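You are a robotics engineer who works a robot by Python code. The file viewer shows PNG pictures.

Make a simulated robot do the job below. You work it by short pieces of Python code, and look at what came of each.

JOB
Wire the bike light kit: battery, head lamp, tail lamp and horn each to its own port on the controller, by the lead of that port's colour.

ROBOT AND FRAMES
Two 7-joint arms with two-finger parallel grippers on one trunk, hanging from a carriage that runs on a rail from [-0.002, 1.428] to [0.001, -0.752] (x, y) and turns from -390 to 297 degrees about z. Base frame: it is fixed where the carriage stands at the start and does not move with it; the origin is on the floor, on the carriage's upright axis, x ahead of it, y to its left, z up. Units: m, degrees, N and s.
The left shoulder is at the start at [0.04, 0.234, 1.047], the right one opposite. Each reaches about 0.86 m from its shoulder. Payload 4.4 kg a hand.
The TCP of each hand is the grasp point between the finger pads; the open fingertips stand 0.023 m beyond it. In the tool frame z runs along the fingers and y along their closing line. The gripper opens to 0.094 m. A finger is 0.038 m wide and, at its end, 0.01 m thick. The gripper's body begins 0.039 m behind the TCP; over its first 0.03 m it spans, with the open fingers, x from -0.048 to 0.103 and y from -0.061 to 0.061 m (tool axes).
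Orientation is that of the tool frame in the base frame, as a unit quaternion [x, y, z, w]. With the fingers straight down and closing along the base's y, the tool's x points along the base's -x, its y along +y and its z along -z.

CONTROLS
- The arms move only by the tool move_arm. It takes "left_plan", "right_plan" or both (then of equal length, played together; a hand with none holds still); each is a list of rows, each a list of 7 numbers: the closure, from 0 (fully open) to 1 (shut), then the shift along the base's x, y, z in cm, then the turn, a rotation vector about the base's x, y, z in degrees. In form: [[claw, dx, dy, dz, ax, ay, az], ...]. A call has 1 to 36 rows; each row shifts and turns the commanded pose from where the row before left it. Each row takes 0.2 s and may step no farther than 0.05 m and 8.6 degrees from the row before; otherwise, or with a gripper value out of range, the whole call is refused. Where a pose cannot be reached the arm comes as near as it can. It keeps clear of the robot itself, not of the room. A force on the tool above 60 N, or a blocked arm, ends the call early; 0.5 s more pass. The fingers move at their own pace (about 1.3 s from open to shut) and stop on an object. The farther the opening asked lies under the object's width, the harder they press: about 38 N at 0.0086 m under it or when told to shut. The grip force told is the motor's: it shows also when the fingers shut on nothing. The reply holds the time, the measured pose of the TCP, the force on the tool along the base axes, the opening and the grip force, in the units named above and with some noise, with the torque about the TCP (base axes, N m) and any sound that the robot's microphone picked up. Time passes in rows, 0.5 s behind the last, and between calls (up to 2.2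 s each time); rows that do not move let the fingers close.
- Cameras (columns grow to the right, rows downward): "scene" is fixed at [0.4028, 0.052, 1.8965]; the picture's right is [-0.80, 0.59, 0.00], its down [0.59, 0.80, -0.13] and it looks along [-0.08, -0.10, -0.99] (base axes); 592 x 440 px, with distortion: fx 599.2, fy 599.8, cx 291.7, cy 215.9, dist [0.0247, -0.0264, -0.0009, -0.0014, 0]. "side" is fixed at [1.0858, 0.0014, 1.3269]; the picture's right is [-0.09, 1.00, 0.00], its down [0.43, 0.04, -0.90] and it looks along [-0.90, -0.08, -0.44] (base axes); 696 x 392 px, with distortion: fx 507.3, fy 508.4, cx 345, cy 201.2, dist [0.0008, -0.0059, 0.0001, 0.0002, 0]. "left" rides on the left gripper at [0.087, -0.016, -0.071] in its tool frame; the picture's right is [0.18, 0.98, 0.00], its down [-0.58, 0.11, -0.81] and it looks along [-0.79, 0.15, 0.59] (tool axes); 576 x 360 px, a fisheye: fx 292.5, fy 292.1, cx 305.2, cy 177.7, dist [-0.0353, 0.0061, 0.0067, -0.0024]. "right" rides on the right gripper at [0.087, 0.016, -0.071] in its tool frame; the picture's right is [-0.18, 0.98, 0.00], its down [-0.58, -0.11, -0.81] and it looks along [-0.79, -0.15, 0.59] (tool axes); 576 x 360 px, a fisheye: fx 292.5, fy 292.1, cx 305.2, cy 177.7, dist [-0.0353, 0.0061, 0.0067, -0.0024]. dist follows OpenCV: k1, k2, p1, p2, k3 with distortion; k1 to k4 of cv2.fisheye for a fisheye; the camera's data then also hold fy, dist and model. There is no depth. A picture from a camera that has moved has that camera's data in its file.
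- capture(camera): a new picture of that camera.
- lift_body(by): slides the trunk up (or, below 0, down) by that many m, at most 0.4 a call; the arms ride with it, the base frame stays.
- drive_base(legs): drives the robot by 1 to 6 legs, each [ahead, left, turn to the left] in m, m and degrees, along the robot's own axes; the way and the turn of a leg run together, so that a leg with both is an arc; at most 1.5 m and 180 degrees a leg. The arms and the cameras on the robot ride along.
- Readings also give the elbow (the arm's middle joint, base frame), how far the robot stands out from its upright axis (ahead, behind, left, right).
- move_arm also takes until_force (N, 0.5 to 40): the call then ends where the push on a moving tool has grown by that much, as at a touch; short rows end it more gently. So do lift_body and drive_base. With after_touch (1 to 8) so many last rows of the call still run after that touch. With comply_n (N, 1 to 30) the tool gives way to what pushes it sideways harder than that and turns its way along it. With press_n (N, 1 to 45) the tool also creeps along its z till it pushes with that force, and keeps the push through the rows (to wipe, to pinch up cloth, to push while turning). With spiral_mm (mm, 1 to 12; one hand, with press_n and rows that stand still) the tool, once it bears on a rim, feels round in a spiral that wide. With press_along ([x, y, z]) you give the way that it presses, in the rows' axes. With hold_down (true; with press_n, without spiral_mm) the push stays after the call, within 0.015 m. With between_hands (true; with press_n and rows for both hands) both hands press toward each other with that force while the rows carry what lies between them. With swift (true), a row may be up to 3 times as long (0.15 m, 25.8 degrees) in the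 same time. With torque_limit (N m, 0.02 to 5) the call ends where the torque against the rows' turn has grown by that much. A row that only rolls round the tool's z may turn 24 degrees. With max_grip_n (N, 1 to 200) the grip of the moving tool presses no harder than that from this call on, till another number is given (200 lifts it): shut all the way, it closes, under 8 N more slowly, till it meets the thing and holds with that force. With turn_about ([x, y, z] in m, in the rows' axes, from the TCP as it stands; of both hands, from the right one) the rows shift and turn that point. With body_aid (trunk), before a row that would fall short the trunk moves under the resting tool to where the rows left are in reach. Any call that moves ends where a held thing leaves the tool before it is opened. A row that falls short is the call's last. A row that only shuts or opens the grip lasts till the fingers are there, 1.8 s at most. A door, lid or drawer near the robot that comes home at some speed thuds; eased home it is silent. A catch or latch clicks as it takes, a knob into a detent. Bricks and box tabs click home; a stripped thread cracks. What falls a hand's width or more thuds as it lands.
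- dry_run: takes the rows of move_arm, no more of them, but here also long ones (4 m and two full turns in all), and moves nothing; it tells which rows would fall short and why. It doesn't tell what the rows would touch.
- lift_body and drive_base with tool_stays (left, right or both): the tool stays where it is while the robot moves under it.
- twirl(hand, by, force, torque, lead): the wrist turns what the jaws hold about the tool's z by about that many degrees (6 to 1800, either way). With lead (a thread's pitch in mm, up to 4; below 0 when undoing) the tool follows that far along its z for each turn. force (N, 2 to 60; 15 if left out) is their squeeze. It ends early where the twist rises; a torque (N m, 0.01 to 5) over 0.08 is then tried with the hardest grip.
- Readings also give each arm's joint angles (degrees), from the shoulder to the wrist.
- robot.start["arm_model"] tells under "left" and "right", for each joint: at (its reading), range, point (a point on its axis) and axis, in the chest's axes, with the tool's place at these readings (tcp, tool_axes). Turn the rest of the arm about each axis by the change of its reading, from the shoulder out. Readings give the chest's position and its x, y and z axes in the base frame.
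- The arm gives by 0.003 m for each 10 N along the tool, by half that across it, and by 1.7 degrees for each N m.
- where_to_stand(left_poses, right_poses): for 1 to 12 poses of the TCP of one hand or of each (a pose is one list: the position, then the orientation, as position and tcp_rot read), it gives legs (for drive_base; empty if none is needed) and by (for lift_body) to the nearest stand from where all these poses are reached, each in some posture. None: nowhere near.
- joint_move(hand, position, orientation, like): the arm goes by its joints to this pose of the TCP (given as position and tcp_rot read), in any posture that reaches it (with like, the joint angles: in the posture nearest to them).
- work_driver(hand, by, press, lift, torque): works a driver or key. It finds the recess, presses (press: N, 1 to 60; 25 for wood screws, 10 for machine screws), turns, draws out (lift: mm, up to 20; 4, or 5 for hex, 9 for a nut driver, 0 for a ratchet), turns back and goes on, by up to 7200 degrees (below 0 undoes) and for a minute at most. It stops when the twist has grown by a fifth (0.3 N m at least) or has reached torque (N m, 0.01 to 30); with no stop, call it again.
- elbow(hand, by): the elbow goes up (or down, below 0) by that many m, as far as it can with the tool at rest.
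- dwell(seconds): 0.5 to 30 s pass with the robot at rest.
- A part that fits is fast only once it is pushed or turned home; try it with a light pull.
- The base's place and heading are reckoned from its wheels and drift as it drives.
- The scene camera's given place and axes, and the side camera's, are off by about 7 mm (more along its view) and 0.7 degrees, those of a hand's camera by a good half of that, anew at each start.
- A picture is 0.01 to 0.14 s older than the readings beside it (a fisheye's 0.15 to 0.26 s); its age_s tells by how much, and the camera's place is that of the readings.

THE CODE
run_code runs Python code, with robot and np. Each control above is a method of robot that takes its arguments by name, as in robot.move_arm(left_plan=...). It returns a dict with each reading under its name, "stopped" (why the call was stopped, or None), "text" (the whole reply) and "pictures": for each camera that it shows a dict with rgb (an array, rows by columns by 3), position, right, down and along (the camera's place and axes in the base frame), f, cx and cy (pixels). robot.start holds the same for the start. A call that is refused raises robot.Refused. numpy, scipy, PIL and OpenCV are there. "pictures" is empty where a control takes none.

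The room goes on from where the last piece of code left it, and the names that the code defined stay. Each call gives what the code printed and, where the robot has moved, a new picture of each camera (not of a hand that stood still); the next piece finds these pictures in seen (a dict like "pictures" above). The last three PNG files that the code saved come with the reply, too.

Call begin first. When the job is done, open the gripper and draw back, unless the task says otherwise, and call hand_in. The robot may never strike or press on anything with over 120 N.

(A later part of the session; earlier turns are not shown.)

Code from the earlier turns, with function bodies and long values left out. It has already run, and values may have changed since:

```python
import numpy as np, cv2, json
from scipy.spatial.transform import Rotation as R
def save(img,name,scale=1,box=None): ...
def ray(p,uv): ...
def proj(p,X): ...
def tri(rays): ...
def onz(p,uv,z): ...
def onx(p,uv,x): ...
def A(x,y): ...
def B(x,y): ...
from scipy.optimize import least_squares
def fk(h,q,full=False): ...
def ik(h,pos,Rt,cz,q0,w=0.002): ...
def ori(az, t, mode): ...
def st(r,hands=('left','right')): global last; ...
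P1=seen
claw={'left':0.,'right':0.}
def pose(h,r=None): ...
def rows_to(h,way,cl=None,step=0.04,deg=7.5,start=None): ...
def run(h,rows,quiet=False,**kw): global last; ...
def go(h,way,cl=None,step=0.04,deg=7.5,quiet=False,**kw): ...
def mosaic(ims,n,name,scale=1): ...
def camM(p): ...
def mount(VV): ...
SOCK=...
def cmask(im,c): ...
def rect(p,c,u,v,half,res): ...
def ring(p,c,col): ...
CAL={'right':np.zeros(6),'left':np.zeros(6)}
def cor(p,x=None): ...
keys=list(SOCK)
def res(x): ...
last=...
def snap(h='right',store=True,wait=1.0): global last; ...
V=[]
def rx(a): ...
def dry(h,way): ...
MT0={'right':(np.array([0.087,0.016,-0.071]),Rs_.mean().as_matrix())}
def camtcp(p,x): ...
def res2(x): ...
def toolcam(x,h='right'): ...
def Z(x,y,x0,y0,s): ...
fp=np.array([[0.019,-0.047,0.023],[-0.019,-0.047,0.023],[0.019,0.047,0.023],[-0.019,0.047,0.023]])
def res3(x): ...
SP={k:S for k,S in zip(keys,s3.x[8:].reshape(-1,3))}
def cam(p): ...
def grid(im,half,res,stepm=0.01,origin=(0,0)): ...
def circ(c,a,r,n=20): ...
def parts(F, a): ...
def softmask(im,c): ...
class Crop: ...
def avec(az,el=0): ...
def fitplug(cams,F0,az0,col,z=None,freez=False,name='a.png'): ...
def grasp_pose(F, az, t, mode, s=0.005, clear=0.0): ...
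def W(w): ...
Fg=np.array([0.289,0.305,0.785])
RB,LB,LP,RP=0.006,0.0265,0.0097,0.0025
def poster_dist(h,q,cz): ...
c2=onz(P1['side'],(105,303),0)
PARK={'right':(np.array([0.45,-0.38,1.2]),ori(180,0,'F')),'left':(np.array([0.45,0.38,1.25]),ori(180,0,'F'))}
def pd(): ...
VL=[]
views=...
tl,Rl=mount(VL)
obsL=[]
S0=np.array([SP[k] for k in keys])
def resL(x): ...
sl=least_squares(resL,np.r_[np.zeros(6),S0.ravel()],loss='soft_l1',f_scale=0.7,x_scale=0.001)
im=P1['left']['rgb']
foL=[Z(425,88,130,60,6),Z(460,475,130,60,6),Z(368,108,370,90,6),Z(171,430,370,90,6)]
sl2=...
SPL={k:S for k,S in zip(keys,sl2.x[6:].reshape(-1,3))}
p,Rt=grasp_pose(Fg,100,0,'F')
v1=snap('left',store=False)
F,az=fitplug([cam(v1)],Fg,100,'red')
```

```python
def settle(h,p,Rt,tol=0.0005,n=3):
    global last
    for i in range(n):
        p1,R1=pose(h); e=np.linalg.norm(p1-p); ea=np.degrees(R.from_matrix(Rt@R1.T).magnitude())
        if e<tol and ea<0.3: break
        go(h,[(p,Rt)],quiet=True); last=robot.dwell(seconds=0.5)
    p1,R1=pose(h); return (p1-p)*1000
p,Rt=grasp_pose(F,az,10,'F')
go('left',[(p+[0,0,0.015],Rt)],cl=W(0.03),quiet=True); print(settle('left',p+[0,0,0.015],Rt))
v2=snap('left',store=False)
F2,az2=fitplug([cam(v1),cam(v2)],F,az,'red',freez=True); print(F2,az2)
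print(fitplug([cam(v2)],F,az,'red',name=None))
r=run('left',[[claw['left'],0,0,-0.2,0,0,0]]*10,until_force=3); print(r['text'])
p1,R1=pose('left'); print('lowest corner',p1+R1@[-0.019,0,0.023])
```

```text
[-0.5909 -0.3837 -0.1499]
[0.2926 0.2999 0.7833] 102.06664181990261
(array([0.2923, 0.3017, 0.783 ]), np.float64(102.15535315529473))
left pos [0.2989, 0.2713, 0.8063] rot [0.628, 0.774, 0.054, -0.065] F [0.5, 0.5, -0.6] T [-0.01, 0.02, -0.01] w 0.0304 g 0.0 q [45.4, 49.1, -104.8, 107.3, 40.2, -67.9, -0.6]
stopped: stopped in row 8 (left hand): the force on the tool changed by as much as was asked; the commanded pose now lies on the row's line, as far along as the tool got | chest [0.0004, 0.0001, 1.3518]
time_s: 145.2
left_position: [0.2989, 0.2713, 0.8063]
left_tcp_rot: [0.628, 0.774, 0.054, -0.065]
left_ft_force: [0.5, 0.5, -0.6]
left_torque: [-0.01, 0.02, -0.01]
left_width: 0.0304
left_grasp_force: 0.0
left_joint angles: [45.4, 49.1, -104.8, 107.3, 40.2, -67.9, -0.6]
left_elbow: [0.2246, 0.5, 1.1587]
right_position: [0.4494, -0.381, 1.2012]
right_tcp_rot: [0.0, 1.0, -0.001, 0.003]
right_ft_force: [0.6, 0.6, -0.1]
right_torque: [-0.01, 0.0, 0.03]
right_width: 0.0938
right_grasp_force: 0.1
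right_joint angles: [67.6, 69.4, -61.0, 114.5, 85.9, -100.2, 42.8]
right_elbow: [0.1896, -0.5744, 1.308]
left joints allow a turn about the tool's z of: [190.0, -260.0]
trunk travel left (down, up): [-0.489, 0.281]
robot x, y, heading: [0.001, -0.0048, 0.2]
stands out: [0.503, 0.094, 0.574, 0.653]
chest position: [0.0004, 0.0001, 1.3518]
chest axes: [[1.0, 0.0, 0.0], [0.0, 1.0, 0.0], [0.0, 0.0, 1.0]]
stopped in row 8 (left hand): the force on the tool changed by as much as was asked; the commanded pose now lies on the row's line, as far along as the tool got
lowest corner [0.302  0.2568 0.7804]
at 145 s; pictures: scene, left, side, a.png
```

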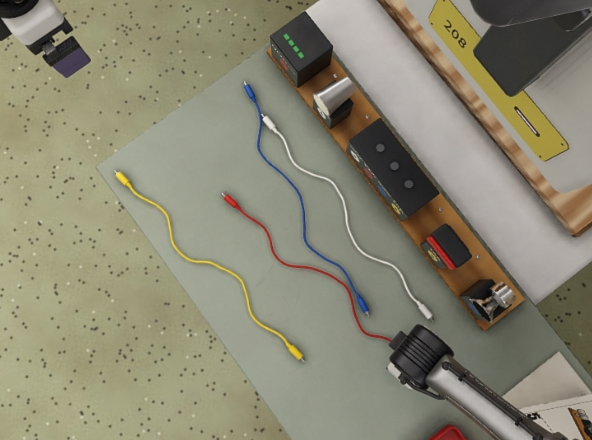

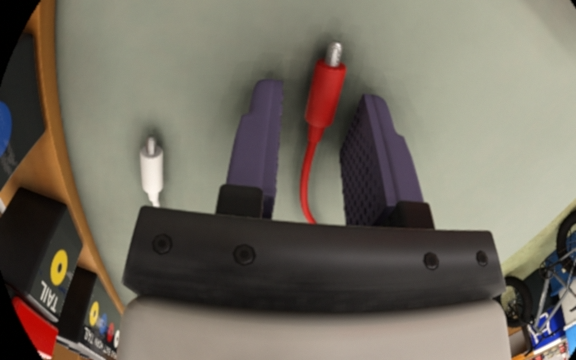

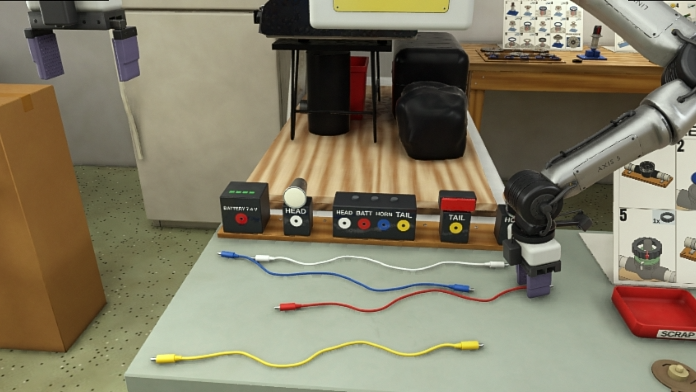

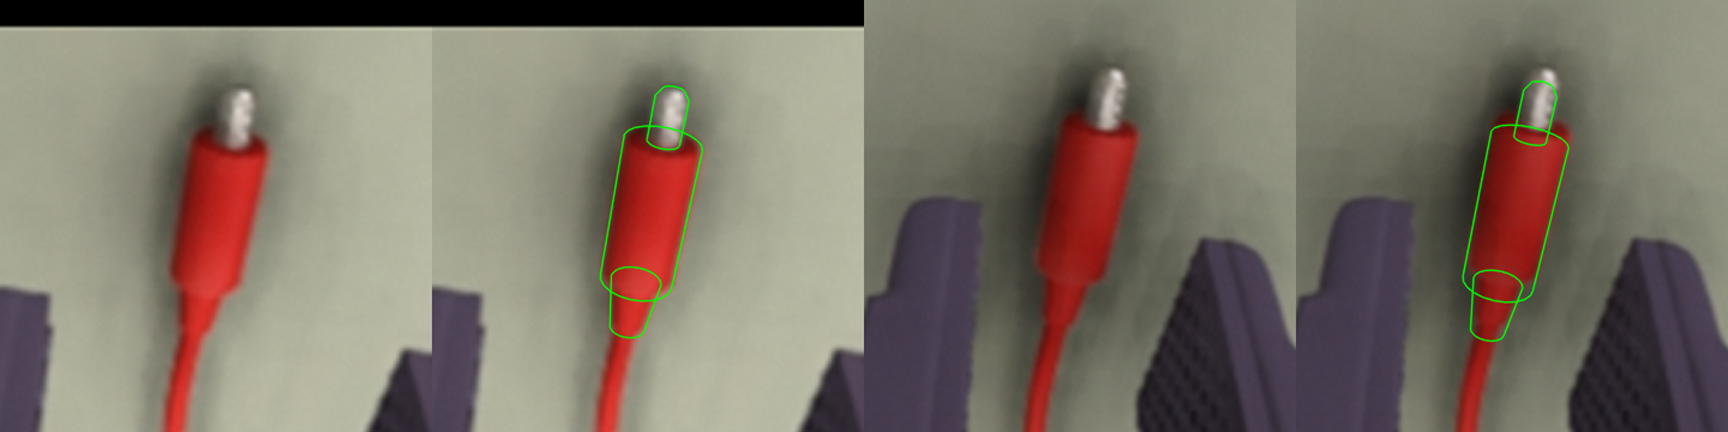

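```python
for i in range(8):
    r=run('left',[[claw['left'],0,0,-0.05,0,0,0]]+[[claw['left'],0,0,0,0,0,0]]*4,quiet=True)
    p1,R1=pose('left'); print((p1+R1@[-0.019,0,0.023])[2].round(4),r['left_ft_force'],r['left_torque'])
    if r['left_ft_force'][2]>3: break
print(r['text'][-400:])
```

```text
0.7805 [0.4, 0.8, -0.3] [0.01, 0.0, -0.01]
0.7805 [-0.4, -0.5, 0.5] [0.04, 0.0, -0.03]
0.7804 [-0.5, -0.5, 2.5] [-0.03, 0.08, -0.02]
0.7804 [-0.1, 0.9, 2.4] [-0.04, 0.03, -0.02]
0.7804 [-2.9, 1.2, 6.7] [-0.07, 0.1, 0.0]
s: [67.6, 69.4, -61.0, 114.5, 85.9, -100.1, 42.8]
right_elbow: [0.1896, -0.5744, 1.308]
left joints allow a turn about the tool's z of: [190.0, -260.0]
trunk travel left (down, up): [-0.489, 0.281]
robot x, y, heading: [0.001, -0.0048, 0.2]
stands out: [0.503, 0.094, 0.574, 0.653]
chest position: [0.0003, 0.0004, 1.3519]
chest axes: [[1.0, 0.0, -0.0001], [0.0, 1.0, 0.0004], [0.0001, -0.0004, 1.0]]
at 151 s; pictures: scene, side
```

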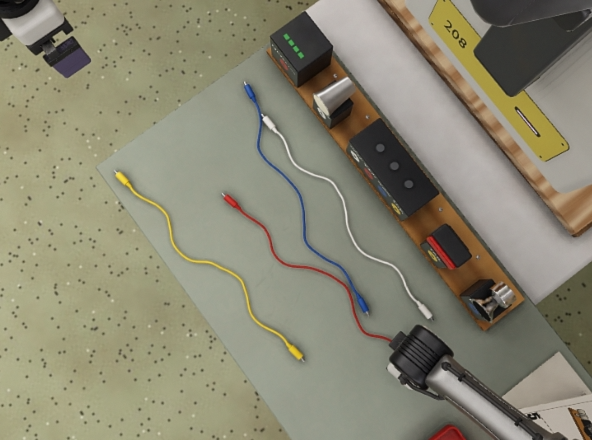

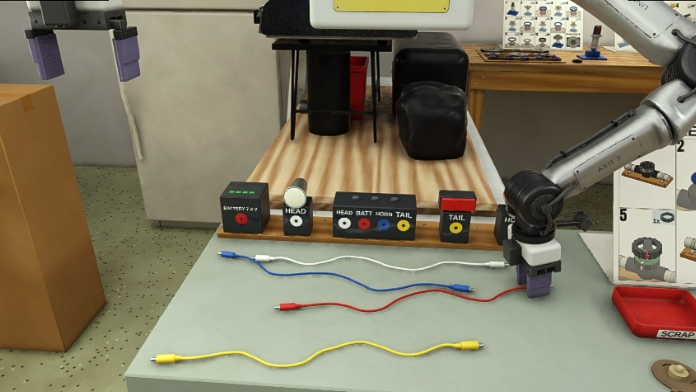

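```python
r=run('left',[[claw['left'],0,0,0.2,0,0,0]]+[[claw['left'],0,0,0,0,0,0]]*3)
v3=snap('left',store=False)
r=run('left',[[W(0.016),0,0,0,0,0,0]]+[[1,0,0,0,0,0,0]]*4)
v4=snap('left',store=False)
r=run('left',[[1,0,0,1.0,0,0,0]]*5)
v5=snap('left',store=False)
mosaic([v['rgb'][10:230,200:440] for v in(v3,v4,v5)],3,'a.png',2.5)
print(fitplug([cam(v1),cam(v2),cam(v3)],F,az,'red',freez=True,name='b.png'))
```

```text
left pos [0.297, 0.2696, 0.8058] rot [0.628, 0.774, 0.055, -0.065] F [0.5, 0.2, 0.8] T [0.01, -0.01, 0.0] w 0.03 g 0.1 q [45.3, 48.9, -104.7, 107.2, 40.2, -68.0, -0.5]
stopped: None | chest [0.0004, 0.0001, 1.3518]
left pos [0.297, 0.2696, 0.8058] rot [0.628, 0.774, 0.055, -0.065] F [0.1, -0.4, -0.1] T [0.02, 0.01, 0.01] w 0.0104 g 38.2 q [45.4, 48.9, -104.8, 107.2, 40.2, -68.0, -0.5]
stopped: None | chest [0.0004, 0.0001, 1.3518]
left pos [0.2966, 0.273, 0.8568] rot [0.628, 0.774, 0.055, -0.065] F [0.4, 0.0, 0.7] T [0.03, 0.01, 0.01] w 0.0105 g 38.0 q [48.5, 53.1, -103.2, 115.9, 42.5, -73.4, -0.3]
stopped: None | chest [0.0004, 0.0001, 1.3518]
(array([0.2928, 0.2993, 0.7818]), np.float64(102.01195338562589))
at 158 s; pictures: scene, left, side, a.png, b.png
```

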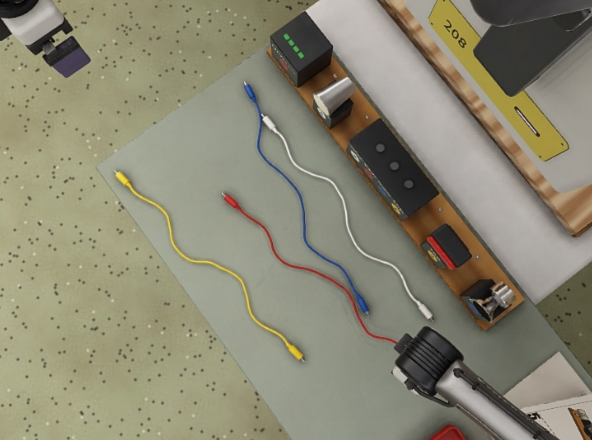

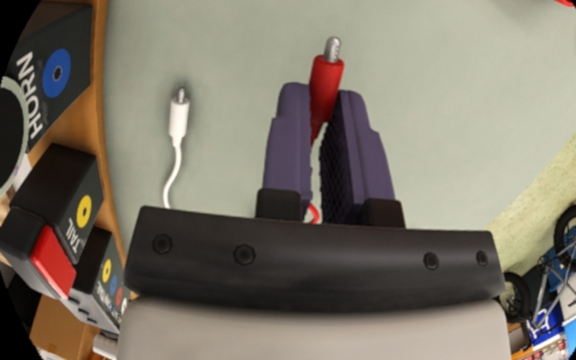

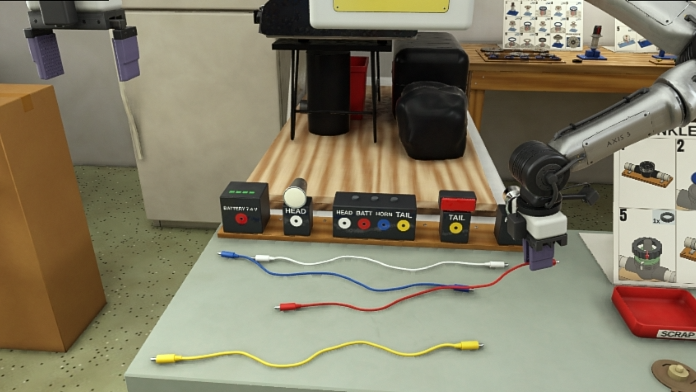

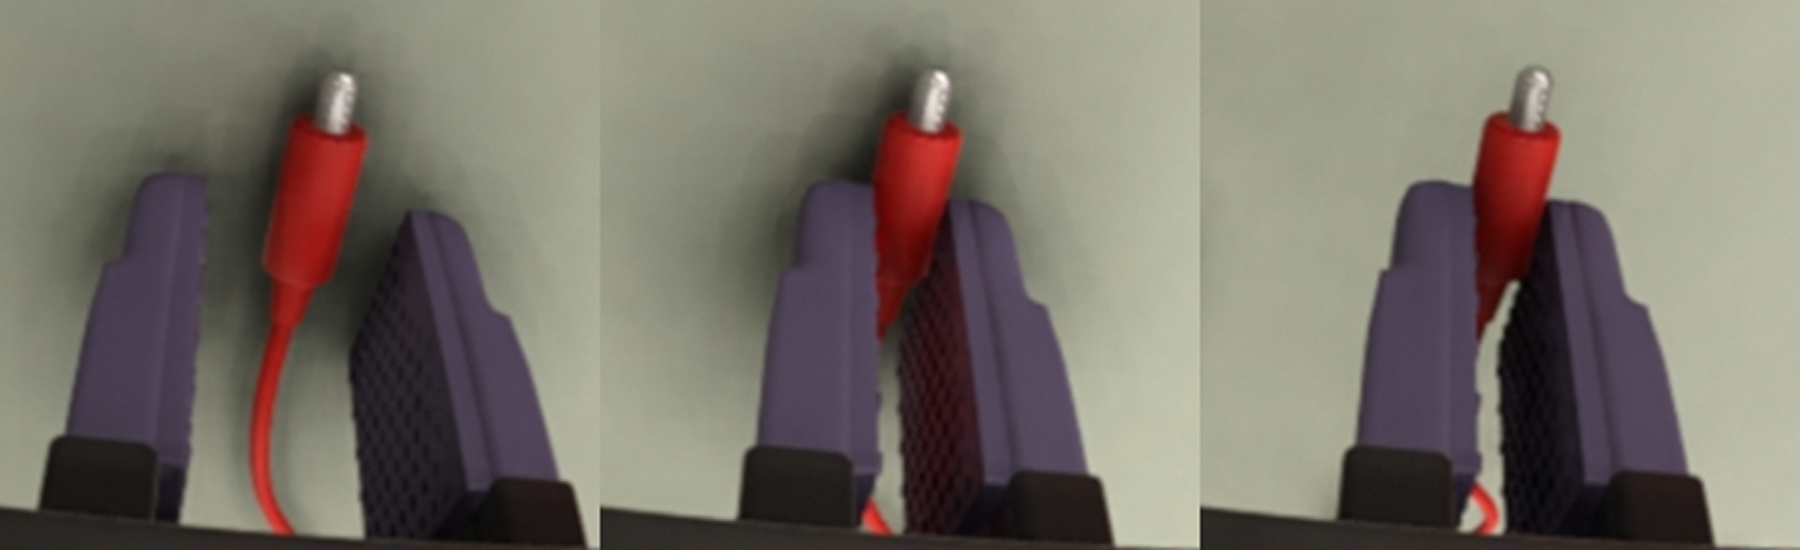

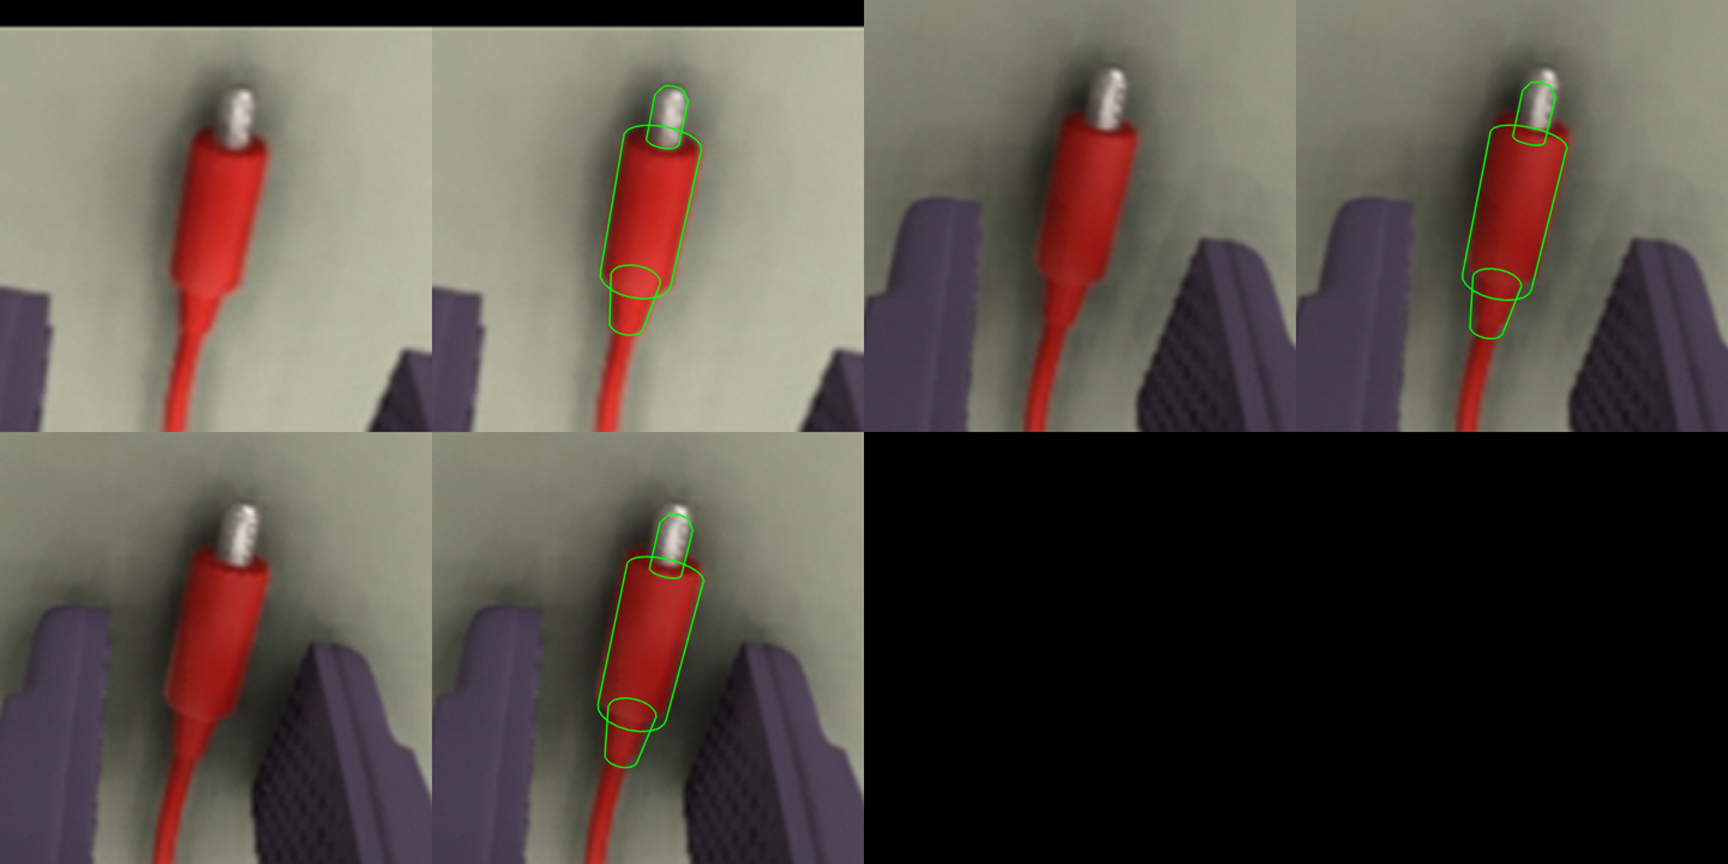

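```python
def vis(p,X,m=22):
    uv=proj(p,X); 
    return m<uv[1]<200 and 60<uv[0]<520
Fw=np.array([0.226,0.235,0.784])
for nm,VV in(('R',V),('L',VL+[v1,v2,v3,v5])):
    cs_=[cam(v) for v in VV if vis(cam(v),Fw-[0,0.013,0])]
    print(len(cs_),[np.round(c['position']-Fw,2) for c in cs_])
    print(fitplug(cs_,Fw,92,'white',freez=True,name='a.png' if nm=='R' else 'b.png'))
```

```text
11 [array([ 0.09, -0.56,  0.18]), array([ 0.14, -0.42,  0.15]), array([ 0.1 , -0.41,  0.15]), array([ 0.18, -0.27,  0.1 ]), array([ 0.1 , -0.27,  0.27]), array([ 0.11, -0.23,  0.12]), array([ 0.11, -0.11,  0.12]), array([ 0.14, -0.13,  0.15]), array([ 0.1 , -0.1 ,  0.16]), array([ 0.13, -0.03,  0.13]), array([ 0.07, -0.21,  0.19])]
(array([0.2285, 0.2364, 0.7867]), np.float64(92.05375102041702))
10 [array([ 0.18, -0.19,  0.1 ]), array([ 0.11, -0.29,  0.15]), array([ 0.11, -0.22,  0.27]), array([ 0.14, -0.07,  0.15]), array([ 0.11, -0.07,  0.12]), array([0.12, 0.04, 0.14]), array([0.04, 0.12, 0.14]), array([0.04, 0.1 , 0.12]), array([0.04, 0.1 , 0.1 ]), array([0.04, 0.1 , 0.15])]
(array([0.2268, 0.2369, 0.7852]), np.float64(92.85357720543881))
at 158 s; pictures: none, as the robot has not moved
```

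```python
ZT=0.7802
p0,R0=pose('left')
go('left',[([0.38,0.28,0.86],ori(92,10,'F')),([0.425,0.295,0.84],ori(88,10,'F'))],step=0.015,deg=3); print(pd())
v6=snap('left',store=False)
```

```text
left pos [0.4261, 0.2928, 0.8387] rot [0.715, 0.694, 0.062, -0.063] F [0.1, -0.4, -0.4] T [0.0, 0.0, 0.01] w 0.0105 g 38.2 q [56.1, 45.8, -102.5, 94.0, 53.9, -66.1, -28.9]
stopped: None | chest [-0.0004, -0.0013, 1.3514]
0.215
at 161 s; pictures: scene, left, side
```

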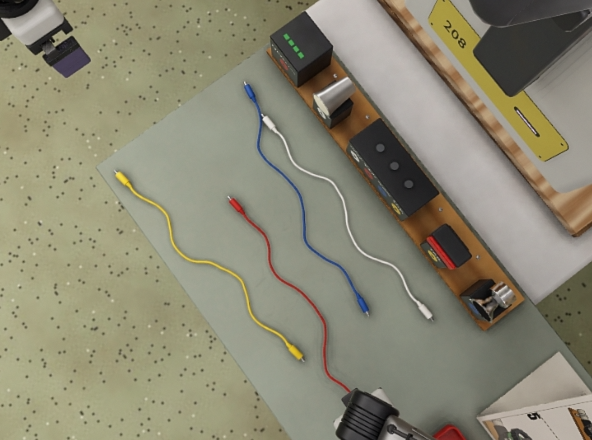

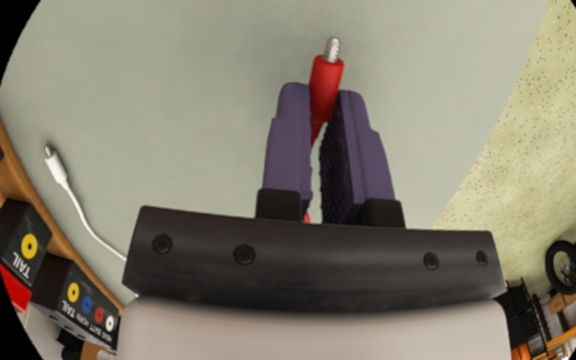

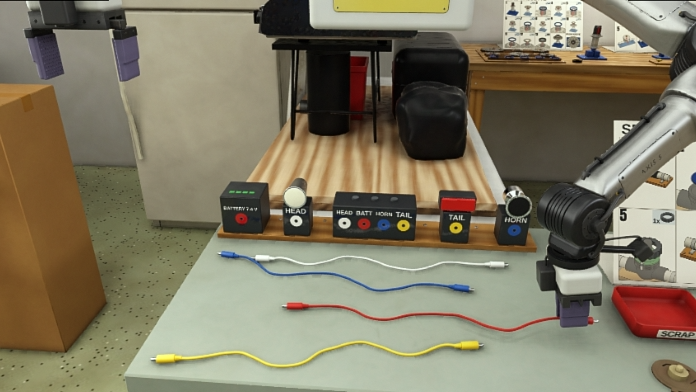

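```python
p0,R0=pose('left')
go('left',[([p0[0],p0[1],0.8075],None)],step=0.008,quiet=True)
run('left',[[W(0.03),0,0,0,0,0,0]]*2,quiet=True)
go('left',[([p0[0],p0[1],0.87],None)],step=0.02,quiet=True)
Fg=np.array([0.314,0.158,0.786]);p,Rt=grasp_pose(Fg,80,10,'F')
go('left',[(p+[0,0,0.06],Rt),(p+[0,0,0.03],Rt)],step=0.025); print(pd())
v1=snap('left',store=False)
F,az=fitplug([cam(v1)],Fg,80,'blue'); print(F,az)
```

```text
left pos [0.3099, 0.1311, 0.838] rot [0.763, 0.64, 0.067, -0.056] F [-1.4, 0.4, -0.7] T [-0.05, 0.03, -0.01] w 0.0301 g 0.2 q [49.9, 31.2, -106.6, 108.8, 41.0, -80.5, -8.1]
stopped: None | chest [-0.0004, -0.0013, 1.3513]
0.2
[0.3146 0.1584 0.7862] 81.69572752697876
at 168 s; pictures: scene, left, side, a.png
```

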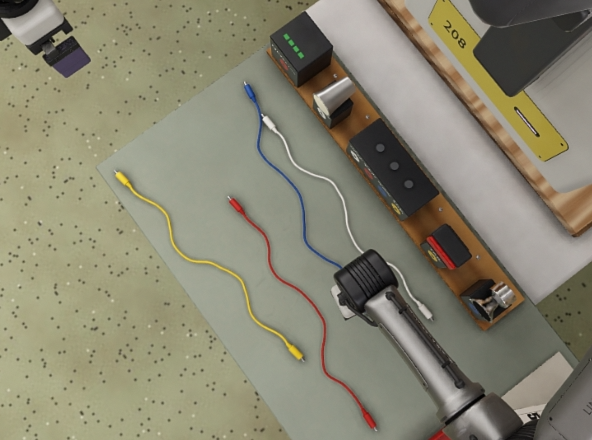

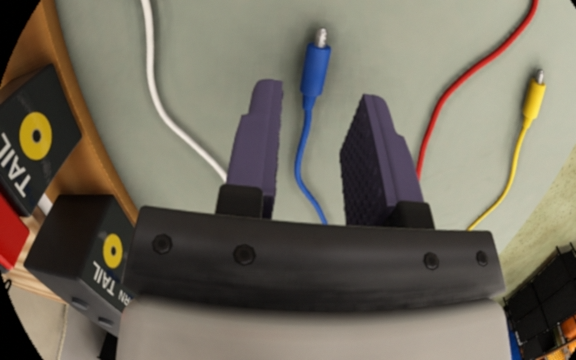

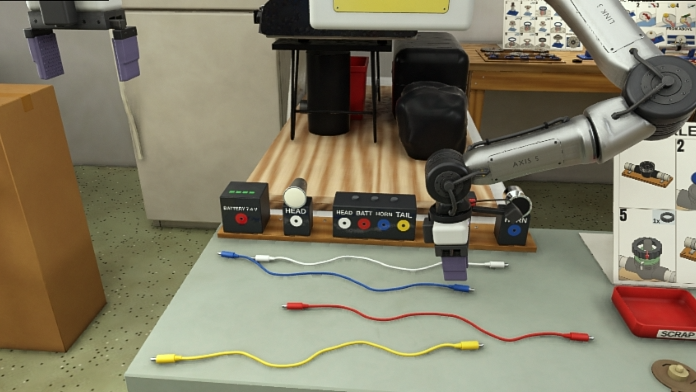

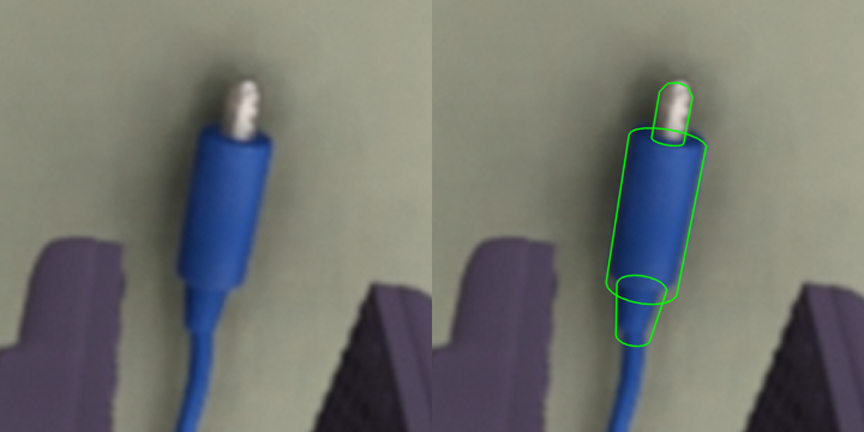

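```python
HOLD={}
def low(h):
    p1,R1=pose(h); return min((p1+R1@[sx,0,0.023])[2] for sx in(-0.019,0.019))
def descend(h,F,az,col,t,mode,s=0.005,w=0.028):
    p,Rt=grasp_pose(F,az,t,mode,s)
    go(h,[(p+[0,0,0.016],Rt)],cl=W(w),step=0.01,deg=3,quiet=True); 
    v=snap(h,store=False); F,az=fitplug([cam(v)],F,az,col,name=None); print('refit',F,round(az,1))
    p,Rt=grasp_pose(F,az,t,mode,s)
    go(h,[(p+[0,0,0.005],Rt)],step=0.005,quiet=True); robot.dwell(seconds=0.5); print('settle',settle(h,p+[0,0,0.005],Rt,tol=0.0008,n=2))
    r=run(h,[[claw[h],0,0,-0.1,0,0,0]]*9,until_force=3,quiet=True)
    v=snap(h,store=False); zl=low(h); print('lowest',round(zl,4),'F',last[h+'_ft_force'])
    F,az=fitplug([cam(v)],F,az,col,z=zl+RB,name='a.png')
    p1,R1=pose(h); Ft=R1.T@(F-p1); at=R1.T@avec(az); sg=1 if mode=='F' else -1
    print('in tool',Ft,at,'sticks out',round(float((Ft-[sg*0.019,0,0.023])@at),4))
    HOLD[h]=dict(F=Ft,a=at,col=col,mode=mode,t=t); return F,az
def inhand(h,v,F=None,a=None):
    H=HOLD[h];F=H['F'] if F is None else F;a=H['a'] if a is None else a
    c=Crop(cam(v),v['tcp']+v['R']@(F-a*0.005),half=0.028); return np.hstack([c.im,c.draw(v['tcp']+v['R']@F,v['R']@a)])
def grip(h,lift=0.03):
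    run(h,[[W(0.016),0,0,0,0,0,0]]+[[1,0,0,0,0,0,0]]*4)
    va=snap(h,store=False,wait=0.5)
    H=HOLD[h];H['F'][1]=0;H['a'][1]=0;H['a']/=np.linalg.norm(H['a'])
    run(h,[[1,0,0,lift*100/5,0,0,0]]*5)
    vb=snap(h,store=False); H['v']=vb
    save(np.hstack([inhand(h,va),inhand(h,vb)]),'b.png',1.2)
F,az=descend('left',F,az,'blue',10,'F',s=0.006)
```

```text
refit [0.3143 0.1597 0.7862] 81.6
settle [-0.8412 -0.0911 -0.3499]
left pos [0.3102, 0.1317, 0.8055] rot [0.754, 0.651, 0.066, -0.057] F [-0.5, -0.3, -0.1] T [-0.04, 0.06, -0.02] w 0.0282 g 0.0 q [47.2, 29.7, -106.6, 103.0, 39.5, -77.3, -8.2]
stopped: stopped in row 6 (left hand): the force on the tool changed by as much as was asked; the commanded pose now lies on the row's line, as far along as the tool got | chest [-0.0004, -0.0014, 1.3512]
lowest 0.7795 F [0.6, 0.3, -0.1]
in tool [ 0.0242 -0.0001  0.0245] [0.9848 0.0038 0.1738] sticks out 0.0054
at 177 s; pictures: scene, left, side, a.png
```

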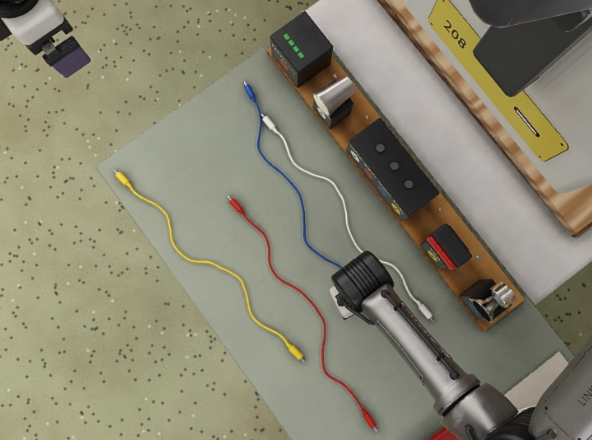

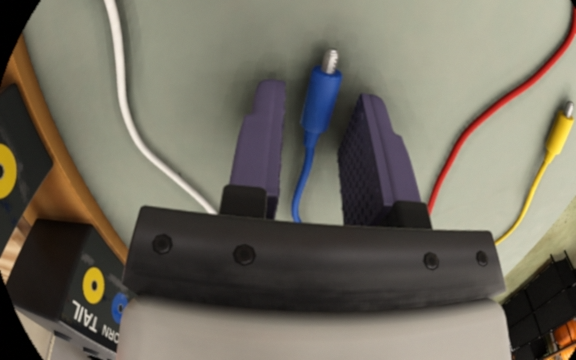

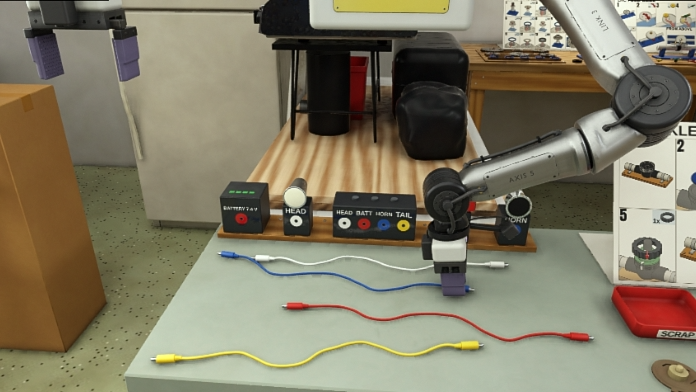

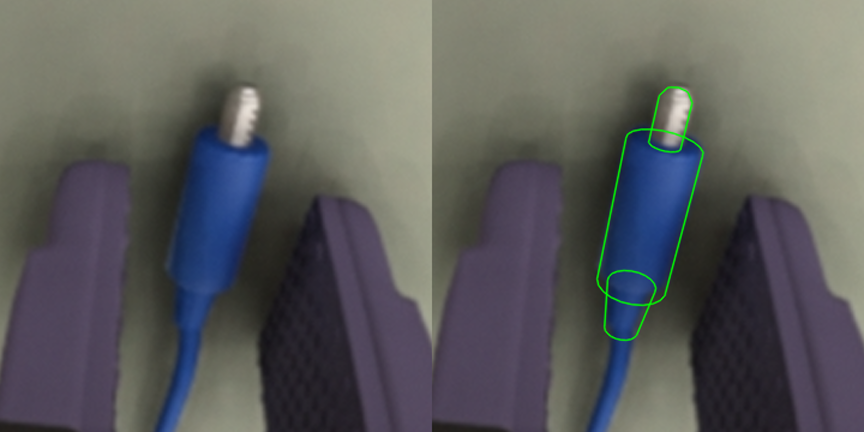

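```python
grip('left',0.04)
```

```text
left pos [0.3103, 0.1318, 0.8055] rot [0.754, 0.651, 0.066, -0.057] F [0.2, -0.3, -0.5] T [-0.01, -0.02, 0.02] w 0.0102 g 37.6 q [47.2, 29.7, -106.6, 103.0, 39.5, -77.3, -8.2]
stopped: None | chest [-0.0004, -0.0014, 1.3513]
left pos [0.3106, 0.1304, 0.8475] rot [0.753, 0.652, 0.066, -0.057] F [0.3, 0.3, 0.3] T [0.05, -0.03, 0.0] w 0.0102 g 38.8 q [49.8, 31.7, -105.1, 109.9, 41.7, -82.1, -7.0]
stopped: None | chest [-0.0004, -0.0014, 1.3512]
at 182 s; pictures: scene, left, side, b.png
```

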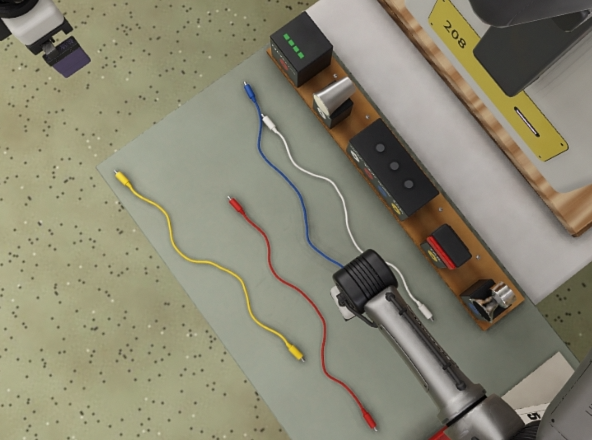

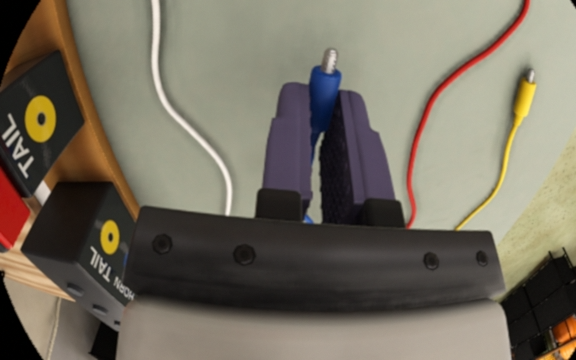

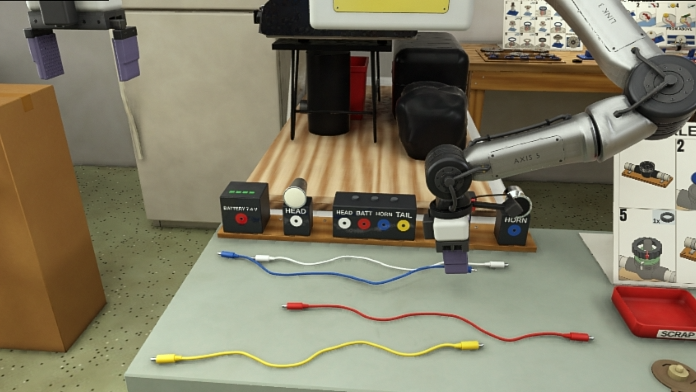

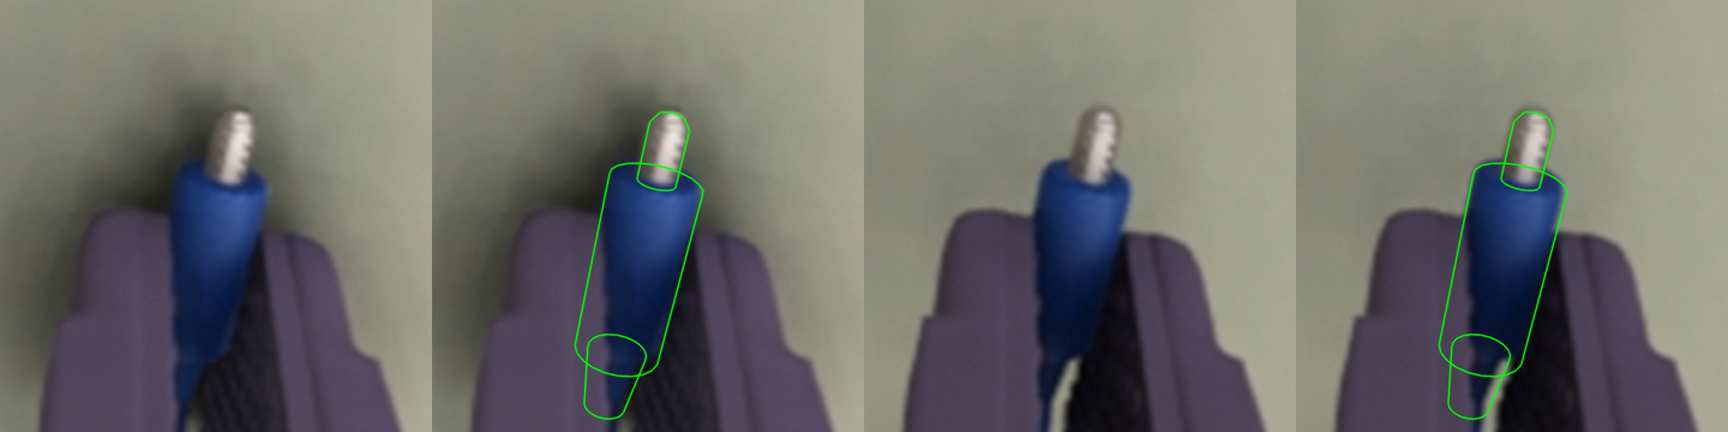

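```python
def ins_pose(h,k,gap,dy=0,dz=0,roll=0):
    # pose with the pin's tip `gap` in front of the socket face, plug along -x
    H=HOLD[h];a=H['a'];t=np.degrees(np.arctan2(a[2],abs(a[0])))
    Rt=rx(roll)@ori(180,t,H['mode']);tip=H['F']+a*LP
    S=(SPL if h=='left' else SP)[k]
    return S+[gap,dy,dz]-Rt@tip,Rt
def tip(h):
    p1,R1=pose(h);H=HOLD[h];return p1+R1@(H['F']+H['a']*LP)
p,Rt=ins_pose('left','horn',0.025); print(p)
way=[([0.315,0.22,0.86],ori(100,10,'F')),([0.29,0.275,0.86],ori(150,10,'F')),(p+[0.02,0,0.005],Rt),(p,Rt)]
dry('left',way)
for w in way:
    r=go('left',[w],step=0.015,deg=5,quiet=True); print(pd(),r['left_ft_force'])
print(settle('left',p,Rt), tip('left')-SPL['horn'])
OB=(np.array([0.245,0.08,0.875]),ori(108,18,'B'))
wayR=[([0.40,-0.15,1.1],ori(180,0,'F')),([0.32,-0.02,0.98],ori(270,0,'F')),([0.26,0.04,0.92],OB[1]),OB]
dry('right',wayR)
```

```text
[0.2274 0.2639 0.8472]
every row is in reach
0.184 [0.6, 0.1, 0.5]
0.153 [-0.1, -0.2, 0.0]
0.119 [0.8, -0.3, -0.1]
0.107 [0.3, -0.1, -0.7]
[-0.448   0.0098  0.1253] [ 0.0247  0.     -0.0001]
every row is in reach
at 192 s; pictures: scene, left, side
```

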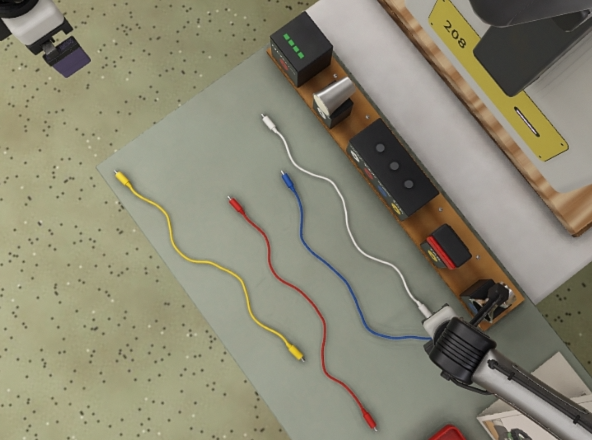

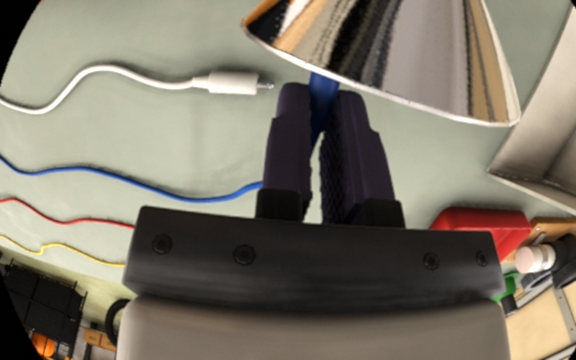

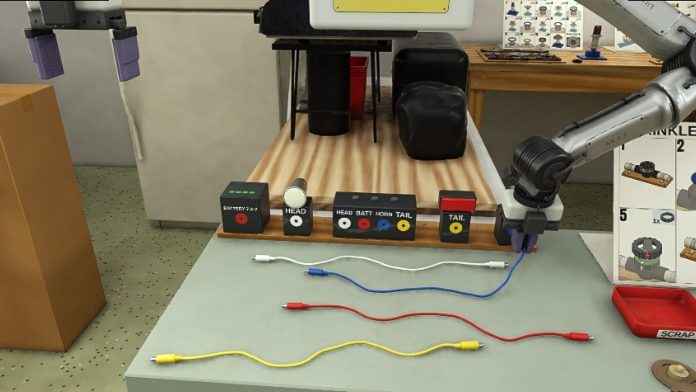

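```python
r=robot.elbow(hand='left',by=0.04); st(r,('left',)); print(r['left_elbow'],pd())
print(settle('left',p,Rt), tip('left')-SPL['horn'])
go('right',wayR)
def watch(ho,h,k,name='a.png',half=0.035):
    v=snap(ho,store=False); p1,R1=pose(h); H=HOLD[h]; S=SP[k]
    c=Crop(cam(v),S+[0.012,0,0.005],half=half,N=700)
    im=c.draw(p1+R1@H['F'],R1@H['a'])
    for rr in(0.0133,0.003): cv2.polylines(im,[(c.px(circ(S,np.array([1.,0,0]),rr,40))*16).astype(np.int32)],True,(255,0,255),1,cv2.LINE_AA,4)
    save(np.hstack([c.im,im]),name); return v,c
v,c=watch('right','left','horn',half=0.045)
```

```text
left pos [0.2269, 0.2637, 0.8476] rot [0.0, 0.996, 0.001, -0.084] F [0.3, 0.9, 0.2] T [0.02, -0.02, 0.02] w 0.0102 g 38.5 q [51.0, 56.1, -113.6, 120.1, 46.8, -60.9, 79.4]
stopped: None | chest [-0.0002, 0.0001, 1.3494]
[0.214, 0.5296, 1.1931] 0.146
[-0.048   0.1098  0.5253] [0.025  0.0001 0.0004]
right pos [0.244, 0.0786, 0.8729] rot [0.8, -0.58, -0.123, -0.091] F [-0.4, -0.2, -0.8] T [0.01, -0.03, 0.01] w 0.0938 g 0.1 q [46.7, 12.3, -103.9, 105.8, 44.4, -65.4, -6.6]
stopped: None | chest [-0.0, -0.0001, 1.3491]
at 203 s; pictures: scene, right, side, a.png
```

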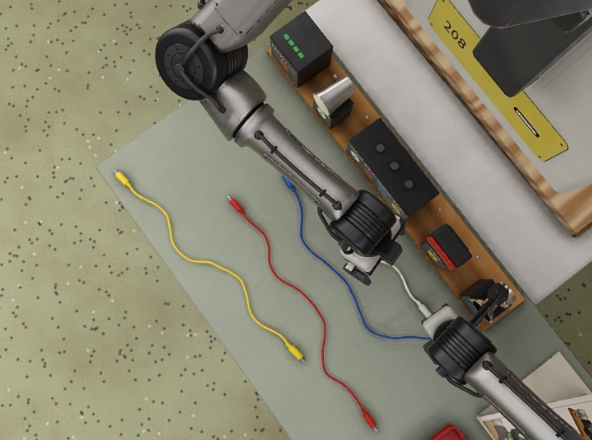

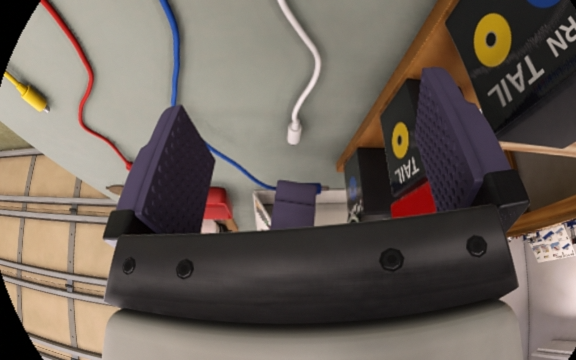

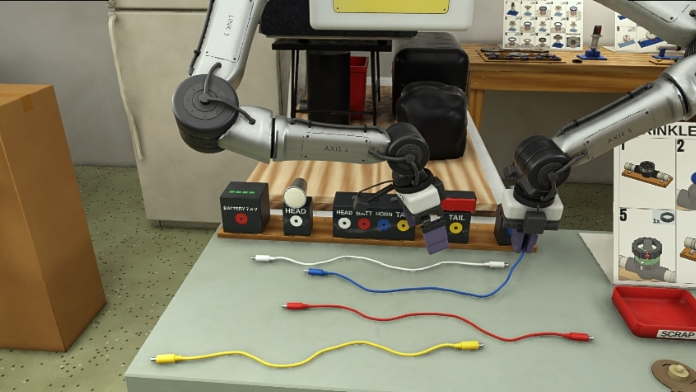

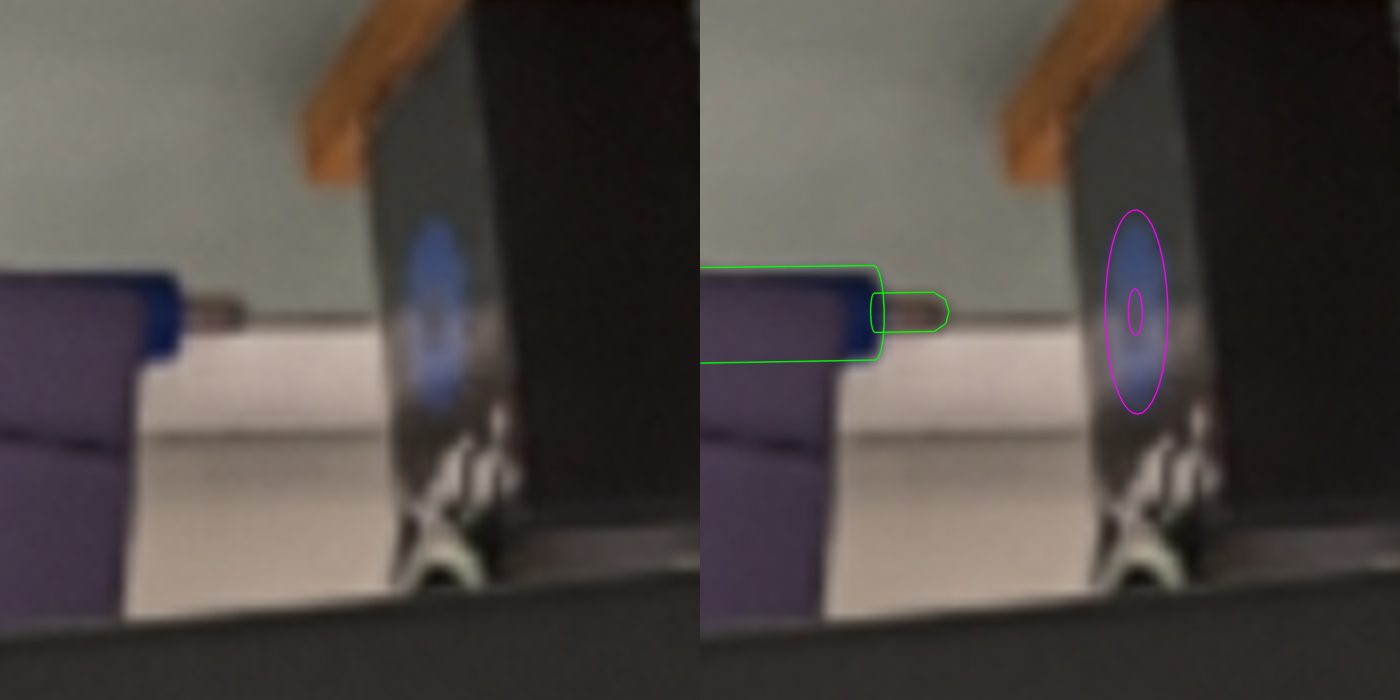

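```python
def SS(h,k): return (SPL if h=='left' else SP)[k]
def rel(h,k): return np.round((tip(h)-SS(h,k))*1000,1)
p,Rt=ins_pose('left','horn',0.004)
go('left',[(p,Rt)],step=0.004,quiet=True,until_force=5); last=robot.dwell(seconds=0.5); print(settle('left',p,Rt,tol=0.0004), rel('left','horn'))
r=run('left',[[1,-0.1,0,0,0,0,0]]*14,until_force=5); print(rel('left','horn'))
v,c=watch('right','left','horn'); print(rel('left','horn'),last['left_ft_force'],last['left_torque'],pd())
```

```text
[-0.048  -0.8902  0.1253] [ 3.8 -0.9  0.4]
left pos [0.1992, 0.2633, 0.8486] rot [0.003, 0.996, -0.001, -0.085] F [1.3, -1.6, -0.3] T [0.0, -0.02, 0.04] w 0.0102 g 37.8 q [48.0, 57.4, -113.7, 123.0, 42.5, -61.6, 81.8]
stopped: stopped in row 11 (left hand): the force on the tool changed by as much as was asked; the commanded pose now lies on the row's line, as far along as the tool got | chest [0.0001, -0.0001, 1.3491]
[-3.2 -0.4  1.3]
[-3.2 -0.4  1.3] [1.1, -1.4, -0.7] [0.0, -0.08, 0.04] 0.128
at 212 s; pictures: scene, left, side, a.png
```

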